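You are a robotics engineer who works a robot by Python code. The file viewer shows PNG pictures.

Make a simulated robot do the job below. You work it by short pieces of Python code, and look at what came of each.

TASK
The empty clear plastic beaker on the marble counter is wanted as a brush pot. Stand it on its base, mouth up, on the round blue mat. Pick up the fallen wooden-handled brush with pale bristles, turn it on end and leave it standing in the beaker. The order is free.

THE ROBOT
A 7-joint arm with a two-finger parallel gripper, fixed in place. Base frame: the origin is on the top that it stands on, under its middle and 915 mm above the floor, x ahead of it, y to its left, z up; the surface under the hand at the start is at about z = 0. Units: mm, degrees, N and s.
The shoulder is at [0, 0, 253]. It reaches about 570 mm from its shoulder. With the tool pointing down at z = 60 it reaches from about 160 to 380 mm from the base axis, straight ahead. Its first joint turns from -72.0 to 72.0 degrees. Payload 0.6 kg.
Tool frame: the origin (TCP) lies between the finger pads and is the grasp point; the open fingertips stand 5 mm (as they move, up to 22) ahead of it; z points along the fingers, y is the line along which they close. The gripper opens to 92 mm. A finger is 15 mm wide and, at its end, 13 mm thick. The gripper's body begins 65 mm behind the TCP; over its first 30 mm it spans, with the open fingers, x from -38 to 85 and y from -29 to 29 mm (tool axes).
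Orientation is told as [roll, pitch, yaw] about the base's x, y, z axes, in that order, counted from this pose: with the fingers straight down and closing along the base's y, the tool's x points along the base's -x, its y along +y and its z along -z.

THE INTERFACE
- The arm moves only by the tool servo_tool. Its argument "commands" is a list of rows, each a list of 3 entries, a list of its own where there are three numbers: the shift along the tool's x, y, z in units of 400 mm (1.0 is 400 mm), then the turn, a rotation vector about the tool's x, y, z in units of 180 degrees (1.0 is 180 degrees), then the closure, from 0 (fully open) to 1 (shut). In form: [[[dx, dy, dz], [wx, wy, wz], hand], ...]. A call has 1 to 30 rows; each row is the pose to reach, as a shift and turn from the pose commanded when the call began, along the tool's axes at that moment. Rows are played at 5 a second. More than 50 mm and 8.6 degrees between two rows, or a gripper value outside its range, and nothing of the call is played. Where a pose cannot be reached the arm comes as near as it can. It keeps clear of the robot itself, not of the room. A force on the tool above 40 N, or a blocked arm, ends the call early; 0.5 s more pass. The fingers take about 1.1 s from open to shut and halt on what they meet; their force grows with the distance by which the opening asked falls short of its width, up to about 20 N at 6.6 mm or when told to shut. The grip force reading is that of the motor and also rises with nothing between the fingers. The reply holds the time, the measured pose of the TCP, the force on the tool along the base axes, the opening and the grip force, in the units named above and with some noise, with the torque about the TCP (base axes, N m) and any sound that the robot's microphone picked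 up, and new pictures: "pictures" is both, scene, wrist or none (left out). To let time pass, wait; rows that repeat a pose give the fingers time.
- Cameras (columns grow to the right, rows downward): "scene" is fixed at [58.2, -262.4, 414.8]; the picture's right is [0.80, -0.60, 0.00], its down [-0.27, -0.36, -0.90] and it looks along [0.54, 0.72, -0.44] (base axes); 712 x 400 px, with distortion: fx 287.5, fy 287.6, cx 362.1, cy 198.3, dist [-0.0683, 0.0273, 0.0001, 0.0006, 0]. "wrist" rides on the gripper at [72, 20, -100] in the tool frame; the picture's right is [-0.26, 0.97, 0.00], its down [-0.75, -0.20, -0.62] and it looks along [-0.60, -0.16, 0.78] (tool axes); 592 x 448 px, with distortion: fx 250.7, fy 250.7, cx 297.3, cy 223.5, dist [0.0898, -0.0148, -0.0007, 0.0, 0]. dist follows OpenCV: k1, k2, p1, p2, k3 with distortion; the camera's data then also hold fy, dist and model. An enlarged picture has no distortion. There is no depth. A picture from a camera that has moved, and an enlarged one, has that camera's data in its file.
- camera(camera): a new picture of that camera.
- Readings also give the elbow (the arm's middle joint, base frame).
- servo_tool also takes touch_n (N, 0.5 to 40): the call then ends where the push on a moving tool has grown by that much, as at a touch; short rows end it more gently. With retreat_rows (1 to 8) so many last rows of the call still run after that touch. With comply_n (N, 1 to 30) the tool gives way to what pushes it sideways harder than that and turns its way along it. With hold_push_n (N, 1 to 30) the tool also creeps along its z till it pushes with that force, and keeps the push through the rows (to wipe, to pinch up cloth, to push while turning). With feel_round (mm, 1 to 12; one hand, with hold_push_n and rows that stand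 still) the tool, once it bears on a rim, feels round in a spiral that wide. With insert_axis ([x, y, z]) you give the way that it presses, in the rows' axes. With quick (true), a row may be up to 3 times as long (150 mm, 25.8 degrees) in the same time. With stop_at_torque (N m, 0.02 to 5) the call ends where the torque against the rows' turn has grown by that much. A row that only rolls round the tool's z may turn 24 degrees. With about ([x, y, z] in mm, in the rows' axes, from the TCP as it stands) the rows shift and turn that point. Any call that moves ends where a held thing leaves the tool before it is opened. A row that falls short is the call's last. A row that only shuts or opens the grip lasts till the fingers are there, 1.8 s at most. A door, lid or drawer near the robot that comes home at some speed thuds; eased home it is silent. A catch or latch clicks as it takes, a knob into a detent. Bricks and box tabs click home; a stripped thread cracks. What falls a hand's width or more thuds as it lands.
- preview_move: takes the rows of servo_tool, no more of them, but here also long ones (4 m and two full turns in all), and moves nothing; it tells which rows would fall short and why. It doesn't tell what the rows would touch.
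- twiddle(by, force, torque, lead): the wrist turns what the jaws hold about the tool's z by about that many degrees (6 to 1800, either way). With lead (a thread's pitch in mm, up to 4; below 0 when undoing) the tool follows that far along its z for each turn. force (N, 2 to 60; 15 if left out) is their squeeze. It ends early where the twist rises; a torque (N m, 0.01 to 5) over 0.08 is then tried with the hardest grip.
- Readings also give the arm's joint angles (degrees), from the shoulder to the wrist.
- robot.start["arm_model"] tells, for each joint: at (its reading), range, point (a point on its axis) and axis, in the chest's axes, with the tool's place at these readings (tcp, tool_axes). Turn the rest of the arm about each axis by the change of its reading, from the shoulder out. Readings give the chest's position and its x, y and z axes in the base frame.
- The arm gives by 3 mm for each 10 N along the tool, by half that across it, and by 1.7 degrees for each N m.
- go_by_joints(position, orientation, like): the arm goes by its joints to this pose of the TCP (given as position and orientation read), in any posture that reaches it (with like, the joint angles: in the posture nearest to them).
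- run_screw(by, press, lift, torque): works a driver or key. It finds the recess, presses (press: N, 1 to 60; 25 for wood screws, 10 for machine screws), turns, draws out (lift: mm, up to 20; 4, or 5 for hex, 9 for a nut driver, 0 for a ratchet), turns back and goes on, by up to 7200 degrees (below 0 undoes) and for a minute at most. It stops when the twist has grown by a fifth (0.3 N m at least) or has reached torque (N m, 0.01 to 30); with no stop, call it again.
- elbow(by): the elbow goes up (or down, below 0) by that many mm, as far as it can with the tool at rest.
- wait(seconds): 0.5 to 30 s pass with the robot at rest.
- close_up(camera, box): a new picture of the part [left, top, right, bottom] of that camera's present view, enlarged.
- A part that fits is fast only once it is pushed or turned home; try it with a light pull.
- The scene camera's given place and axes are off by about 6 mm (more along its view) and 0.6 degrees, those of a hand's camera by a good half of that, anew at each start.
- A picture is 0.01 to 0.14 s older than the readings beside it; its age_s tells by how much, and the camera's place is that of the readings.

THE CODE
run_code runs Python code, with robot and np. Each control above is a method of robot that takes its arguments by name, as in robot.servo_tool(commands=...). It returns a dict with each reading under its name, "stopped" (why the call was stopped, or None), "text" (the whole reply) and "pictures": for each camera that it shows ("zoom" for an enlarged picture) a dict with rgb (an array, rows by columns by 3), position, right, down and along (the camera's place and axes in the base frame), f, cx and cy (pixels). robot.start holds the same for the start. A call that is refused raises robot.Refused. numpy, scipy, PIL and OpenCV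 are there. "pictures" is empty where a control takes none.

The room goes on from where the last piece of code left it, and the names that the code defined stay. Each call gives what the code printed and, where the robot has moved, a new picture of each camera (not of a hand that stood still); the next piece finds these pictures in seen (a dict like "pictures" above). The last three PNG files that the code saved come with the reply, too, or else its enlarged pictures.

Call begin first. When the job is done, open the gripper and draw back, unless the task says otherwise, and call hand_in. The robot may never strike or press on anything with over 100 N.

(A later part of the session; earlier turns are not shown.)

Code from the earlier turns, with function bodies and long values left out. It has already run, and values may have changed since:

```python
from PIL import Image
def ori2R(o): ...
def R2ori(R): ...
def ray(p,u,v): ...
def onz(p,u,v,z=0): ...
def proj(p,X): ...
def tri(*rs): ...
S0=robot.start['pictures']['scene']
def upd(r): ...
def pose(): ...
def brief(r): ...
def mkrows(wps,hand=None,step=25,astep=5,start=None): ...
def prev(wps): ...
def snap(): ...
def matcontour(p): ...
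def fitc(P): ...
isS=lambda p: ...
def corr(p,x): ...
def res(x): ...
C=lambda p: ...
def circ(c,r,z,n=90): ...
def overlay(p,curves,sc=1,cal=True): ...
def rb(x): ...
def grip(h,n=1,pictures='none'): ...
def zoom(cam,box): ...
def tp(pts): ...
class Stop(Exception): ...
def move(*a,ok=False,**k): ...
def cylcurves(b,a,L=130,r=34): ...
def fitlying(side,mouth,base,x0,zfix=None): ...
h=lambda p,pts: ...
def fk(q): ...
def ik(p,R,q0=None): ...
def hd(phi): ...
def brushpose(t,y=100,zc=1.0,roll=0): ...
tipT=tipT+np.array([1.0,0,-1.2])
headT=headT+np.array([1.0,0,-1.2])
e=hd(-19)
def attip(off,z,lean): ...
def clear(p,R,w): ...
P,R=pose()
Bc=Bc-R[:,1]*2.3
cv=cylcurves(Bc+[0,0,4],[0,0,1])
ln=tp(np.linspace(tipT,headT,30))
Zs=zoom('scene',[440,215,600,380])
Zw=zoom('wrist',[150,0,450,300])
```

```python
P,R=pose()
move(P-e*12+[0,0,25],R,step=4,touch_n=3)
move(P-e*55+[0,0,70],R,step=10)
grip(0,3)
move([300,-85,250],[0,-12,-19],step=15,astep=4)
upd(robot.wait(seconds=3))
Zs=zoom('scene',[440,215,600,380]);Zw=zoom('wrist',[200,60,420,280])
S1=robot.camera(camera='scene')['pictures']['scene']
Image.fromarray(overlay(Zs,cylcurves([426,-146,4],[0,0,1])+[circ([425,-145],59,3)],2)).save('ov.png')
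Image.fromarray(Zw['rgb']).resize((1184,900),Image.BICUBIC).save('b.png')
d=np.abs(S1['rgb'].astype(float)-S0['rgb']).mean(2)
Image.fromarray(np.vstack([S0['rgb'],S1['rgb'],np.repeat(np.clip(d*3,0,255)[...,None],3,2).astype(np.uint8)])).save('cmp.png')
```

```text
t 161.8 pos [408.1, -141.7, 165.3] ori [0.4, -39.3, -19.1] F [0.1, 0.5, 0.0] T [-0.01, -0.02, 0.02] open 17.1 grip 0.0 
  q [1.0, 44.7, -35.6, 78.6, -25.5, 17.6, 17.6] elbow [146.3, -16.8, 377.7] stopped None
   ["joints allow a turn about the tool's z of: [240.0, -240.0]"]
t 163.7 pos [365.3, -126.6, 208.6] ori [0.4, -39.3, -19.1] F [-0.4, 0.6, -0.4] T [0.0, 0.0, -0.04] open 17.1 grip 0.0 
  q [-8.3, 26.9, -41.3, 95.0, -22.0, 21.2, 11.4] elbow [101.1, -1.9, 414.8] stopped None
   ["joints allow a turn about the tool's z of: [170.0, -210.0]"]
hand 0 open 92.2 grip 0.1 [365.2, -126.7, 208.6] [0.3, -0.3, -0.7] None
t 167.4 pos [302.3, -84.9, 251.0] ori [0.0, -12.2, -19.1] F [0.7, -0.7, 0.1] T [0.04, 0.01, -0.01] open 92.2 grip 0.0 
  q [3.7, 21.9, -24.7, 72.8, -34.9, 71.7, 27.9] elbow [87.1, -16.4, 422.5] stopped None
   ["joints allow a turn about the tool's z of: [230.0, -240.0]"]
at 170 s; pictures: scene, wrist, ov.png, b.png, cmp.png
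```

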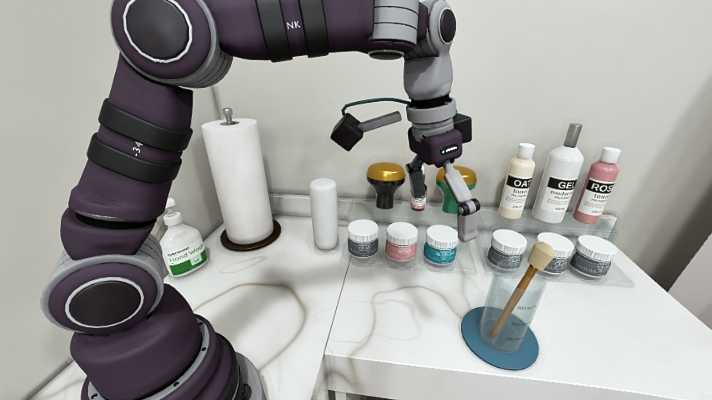

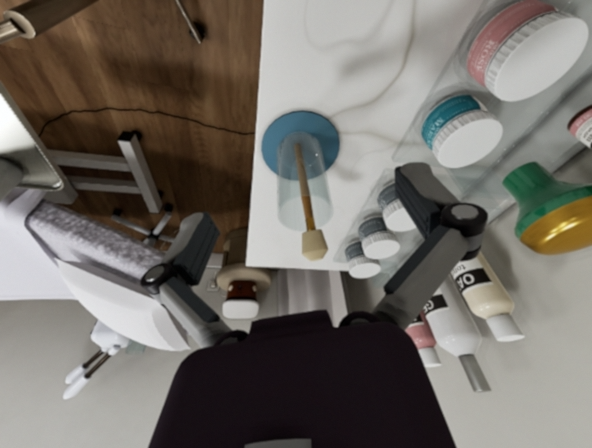

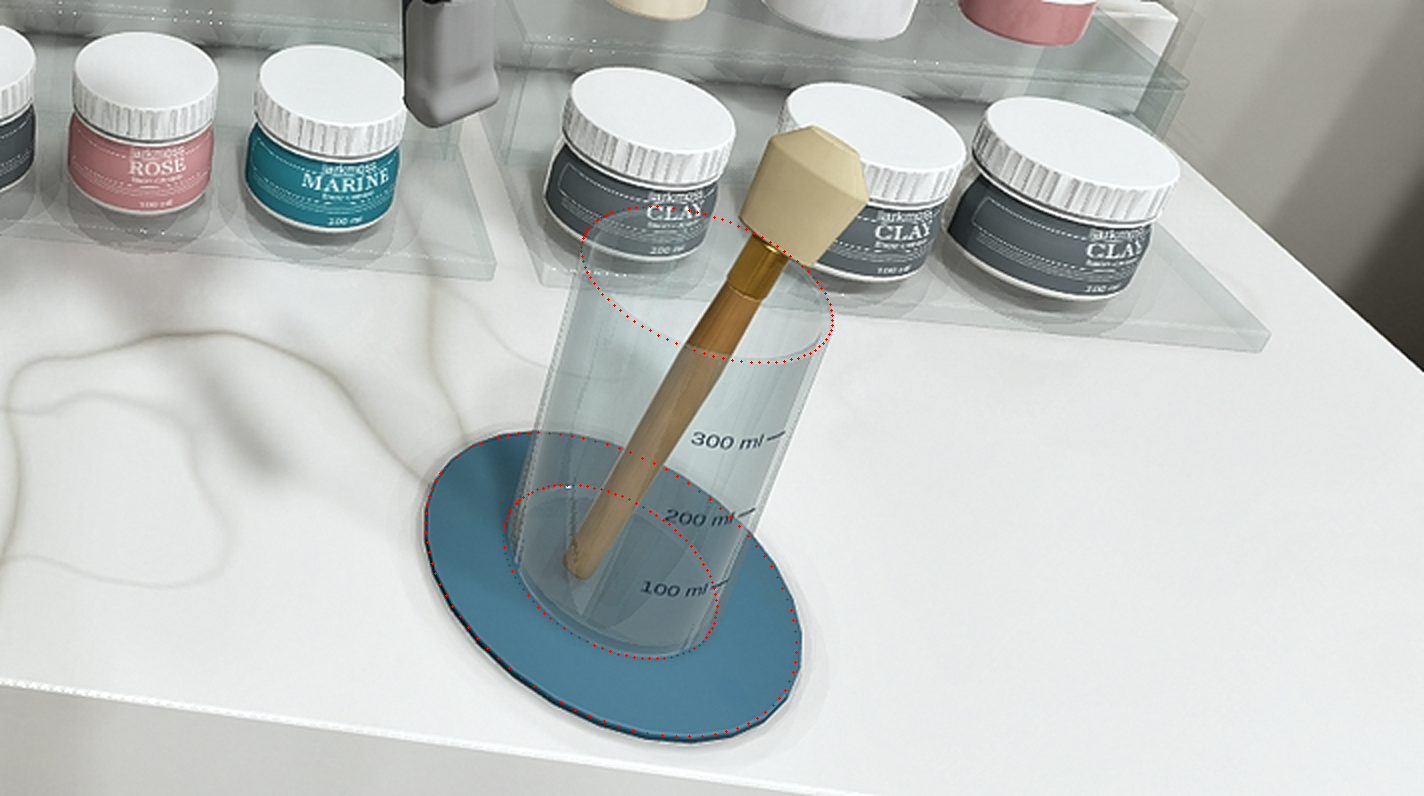

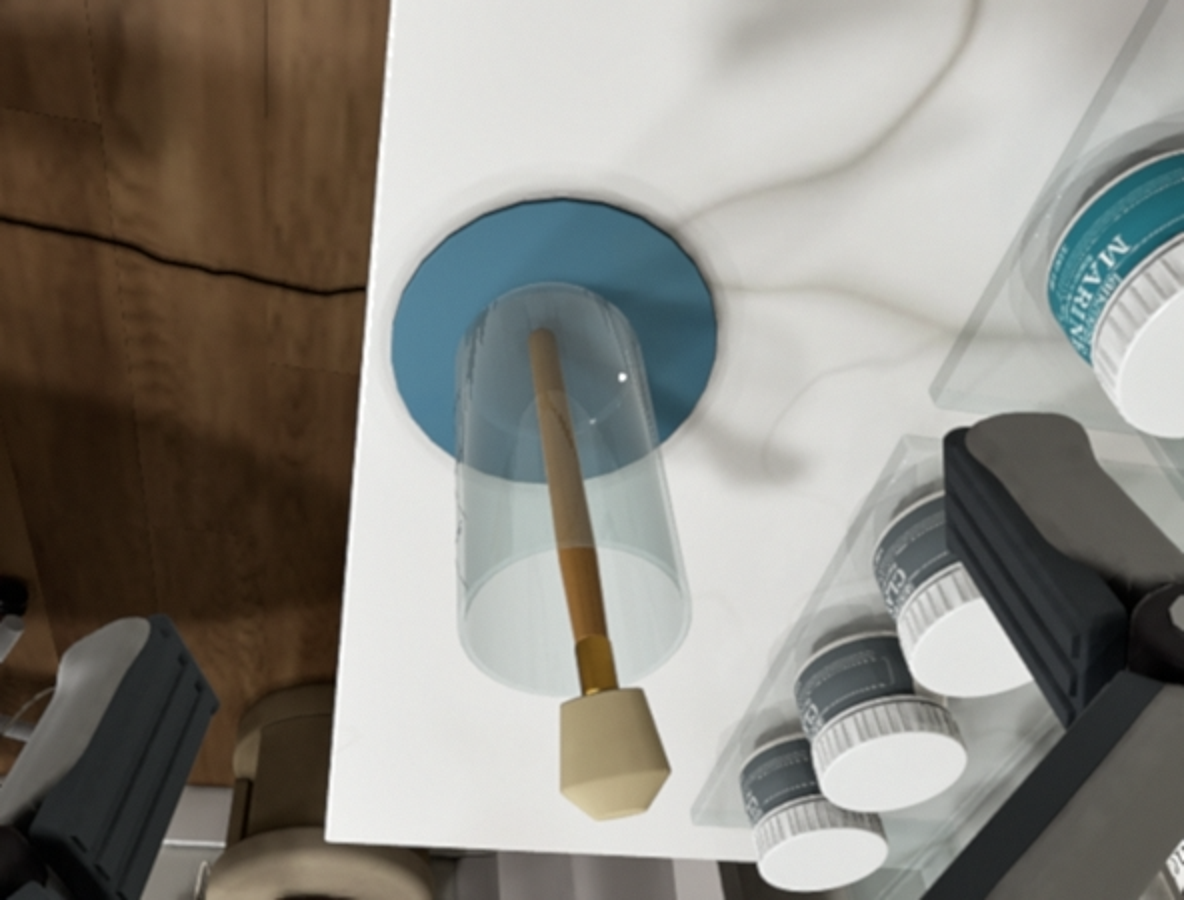

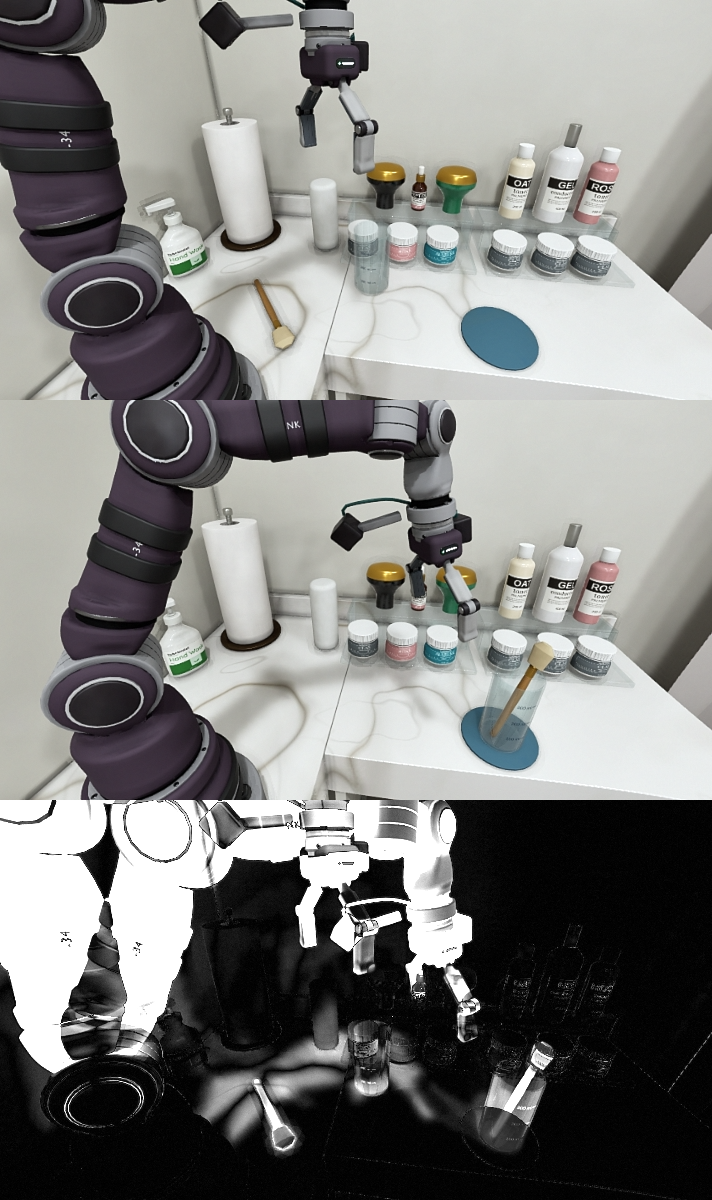

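Request:
hand_in()

```text
Handed in.
```

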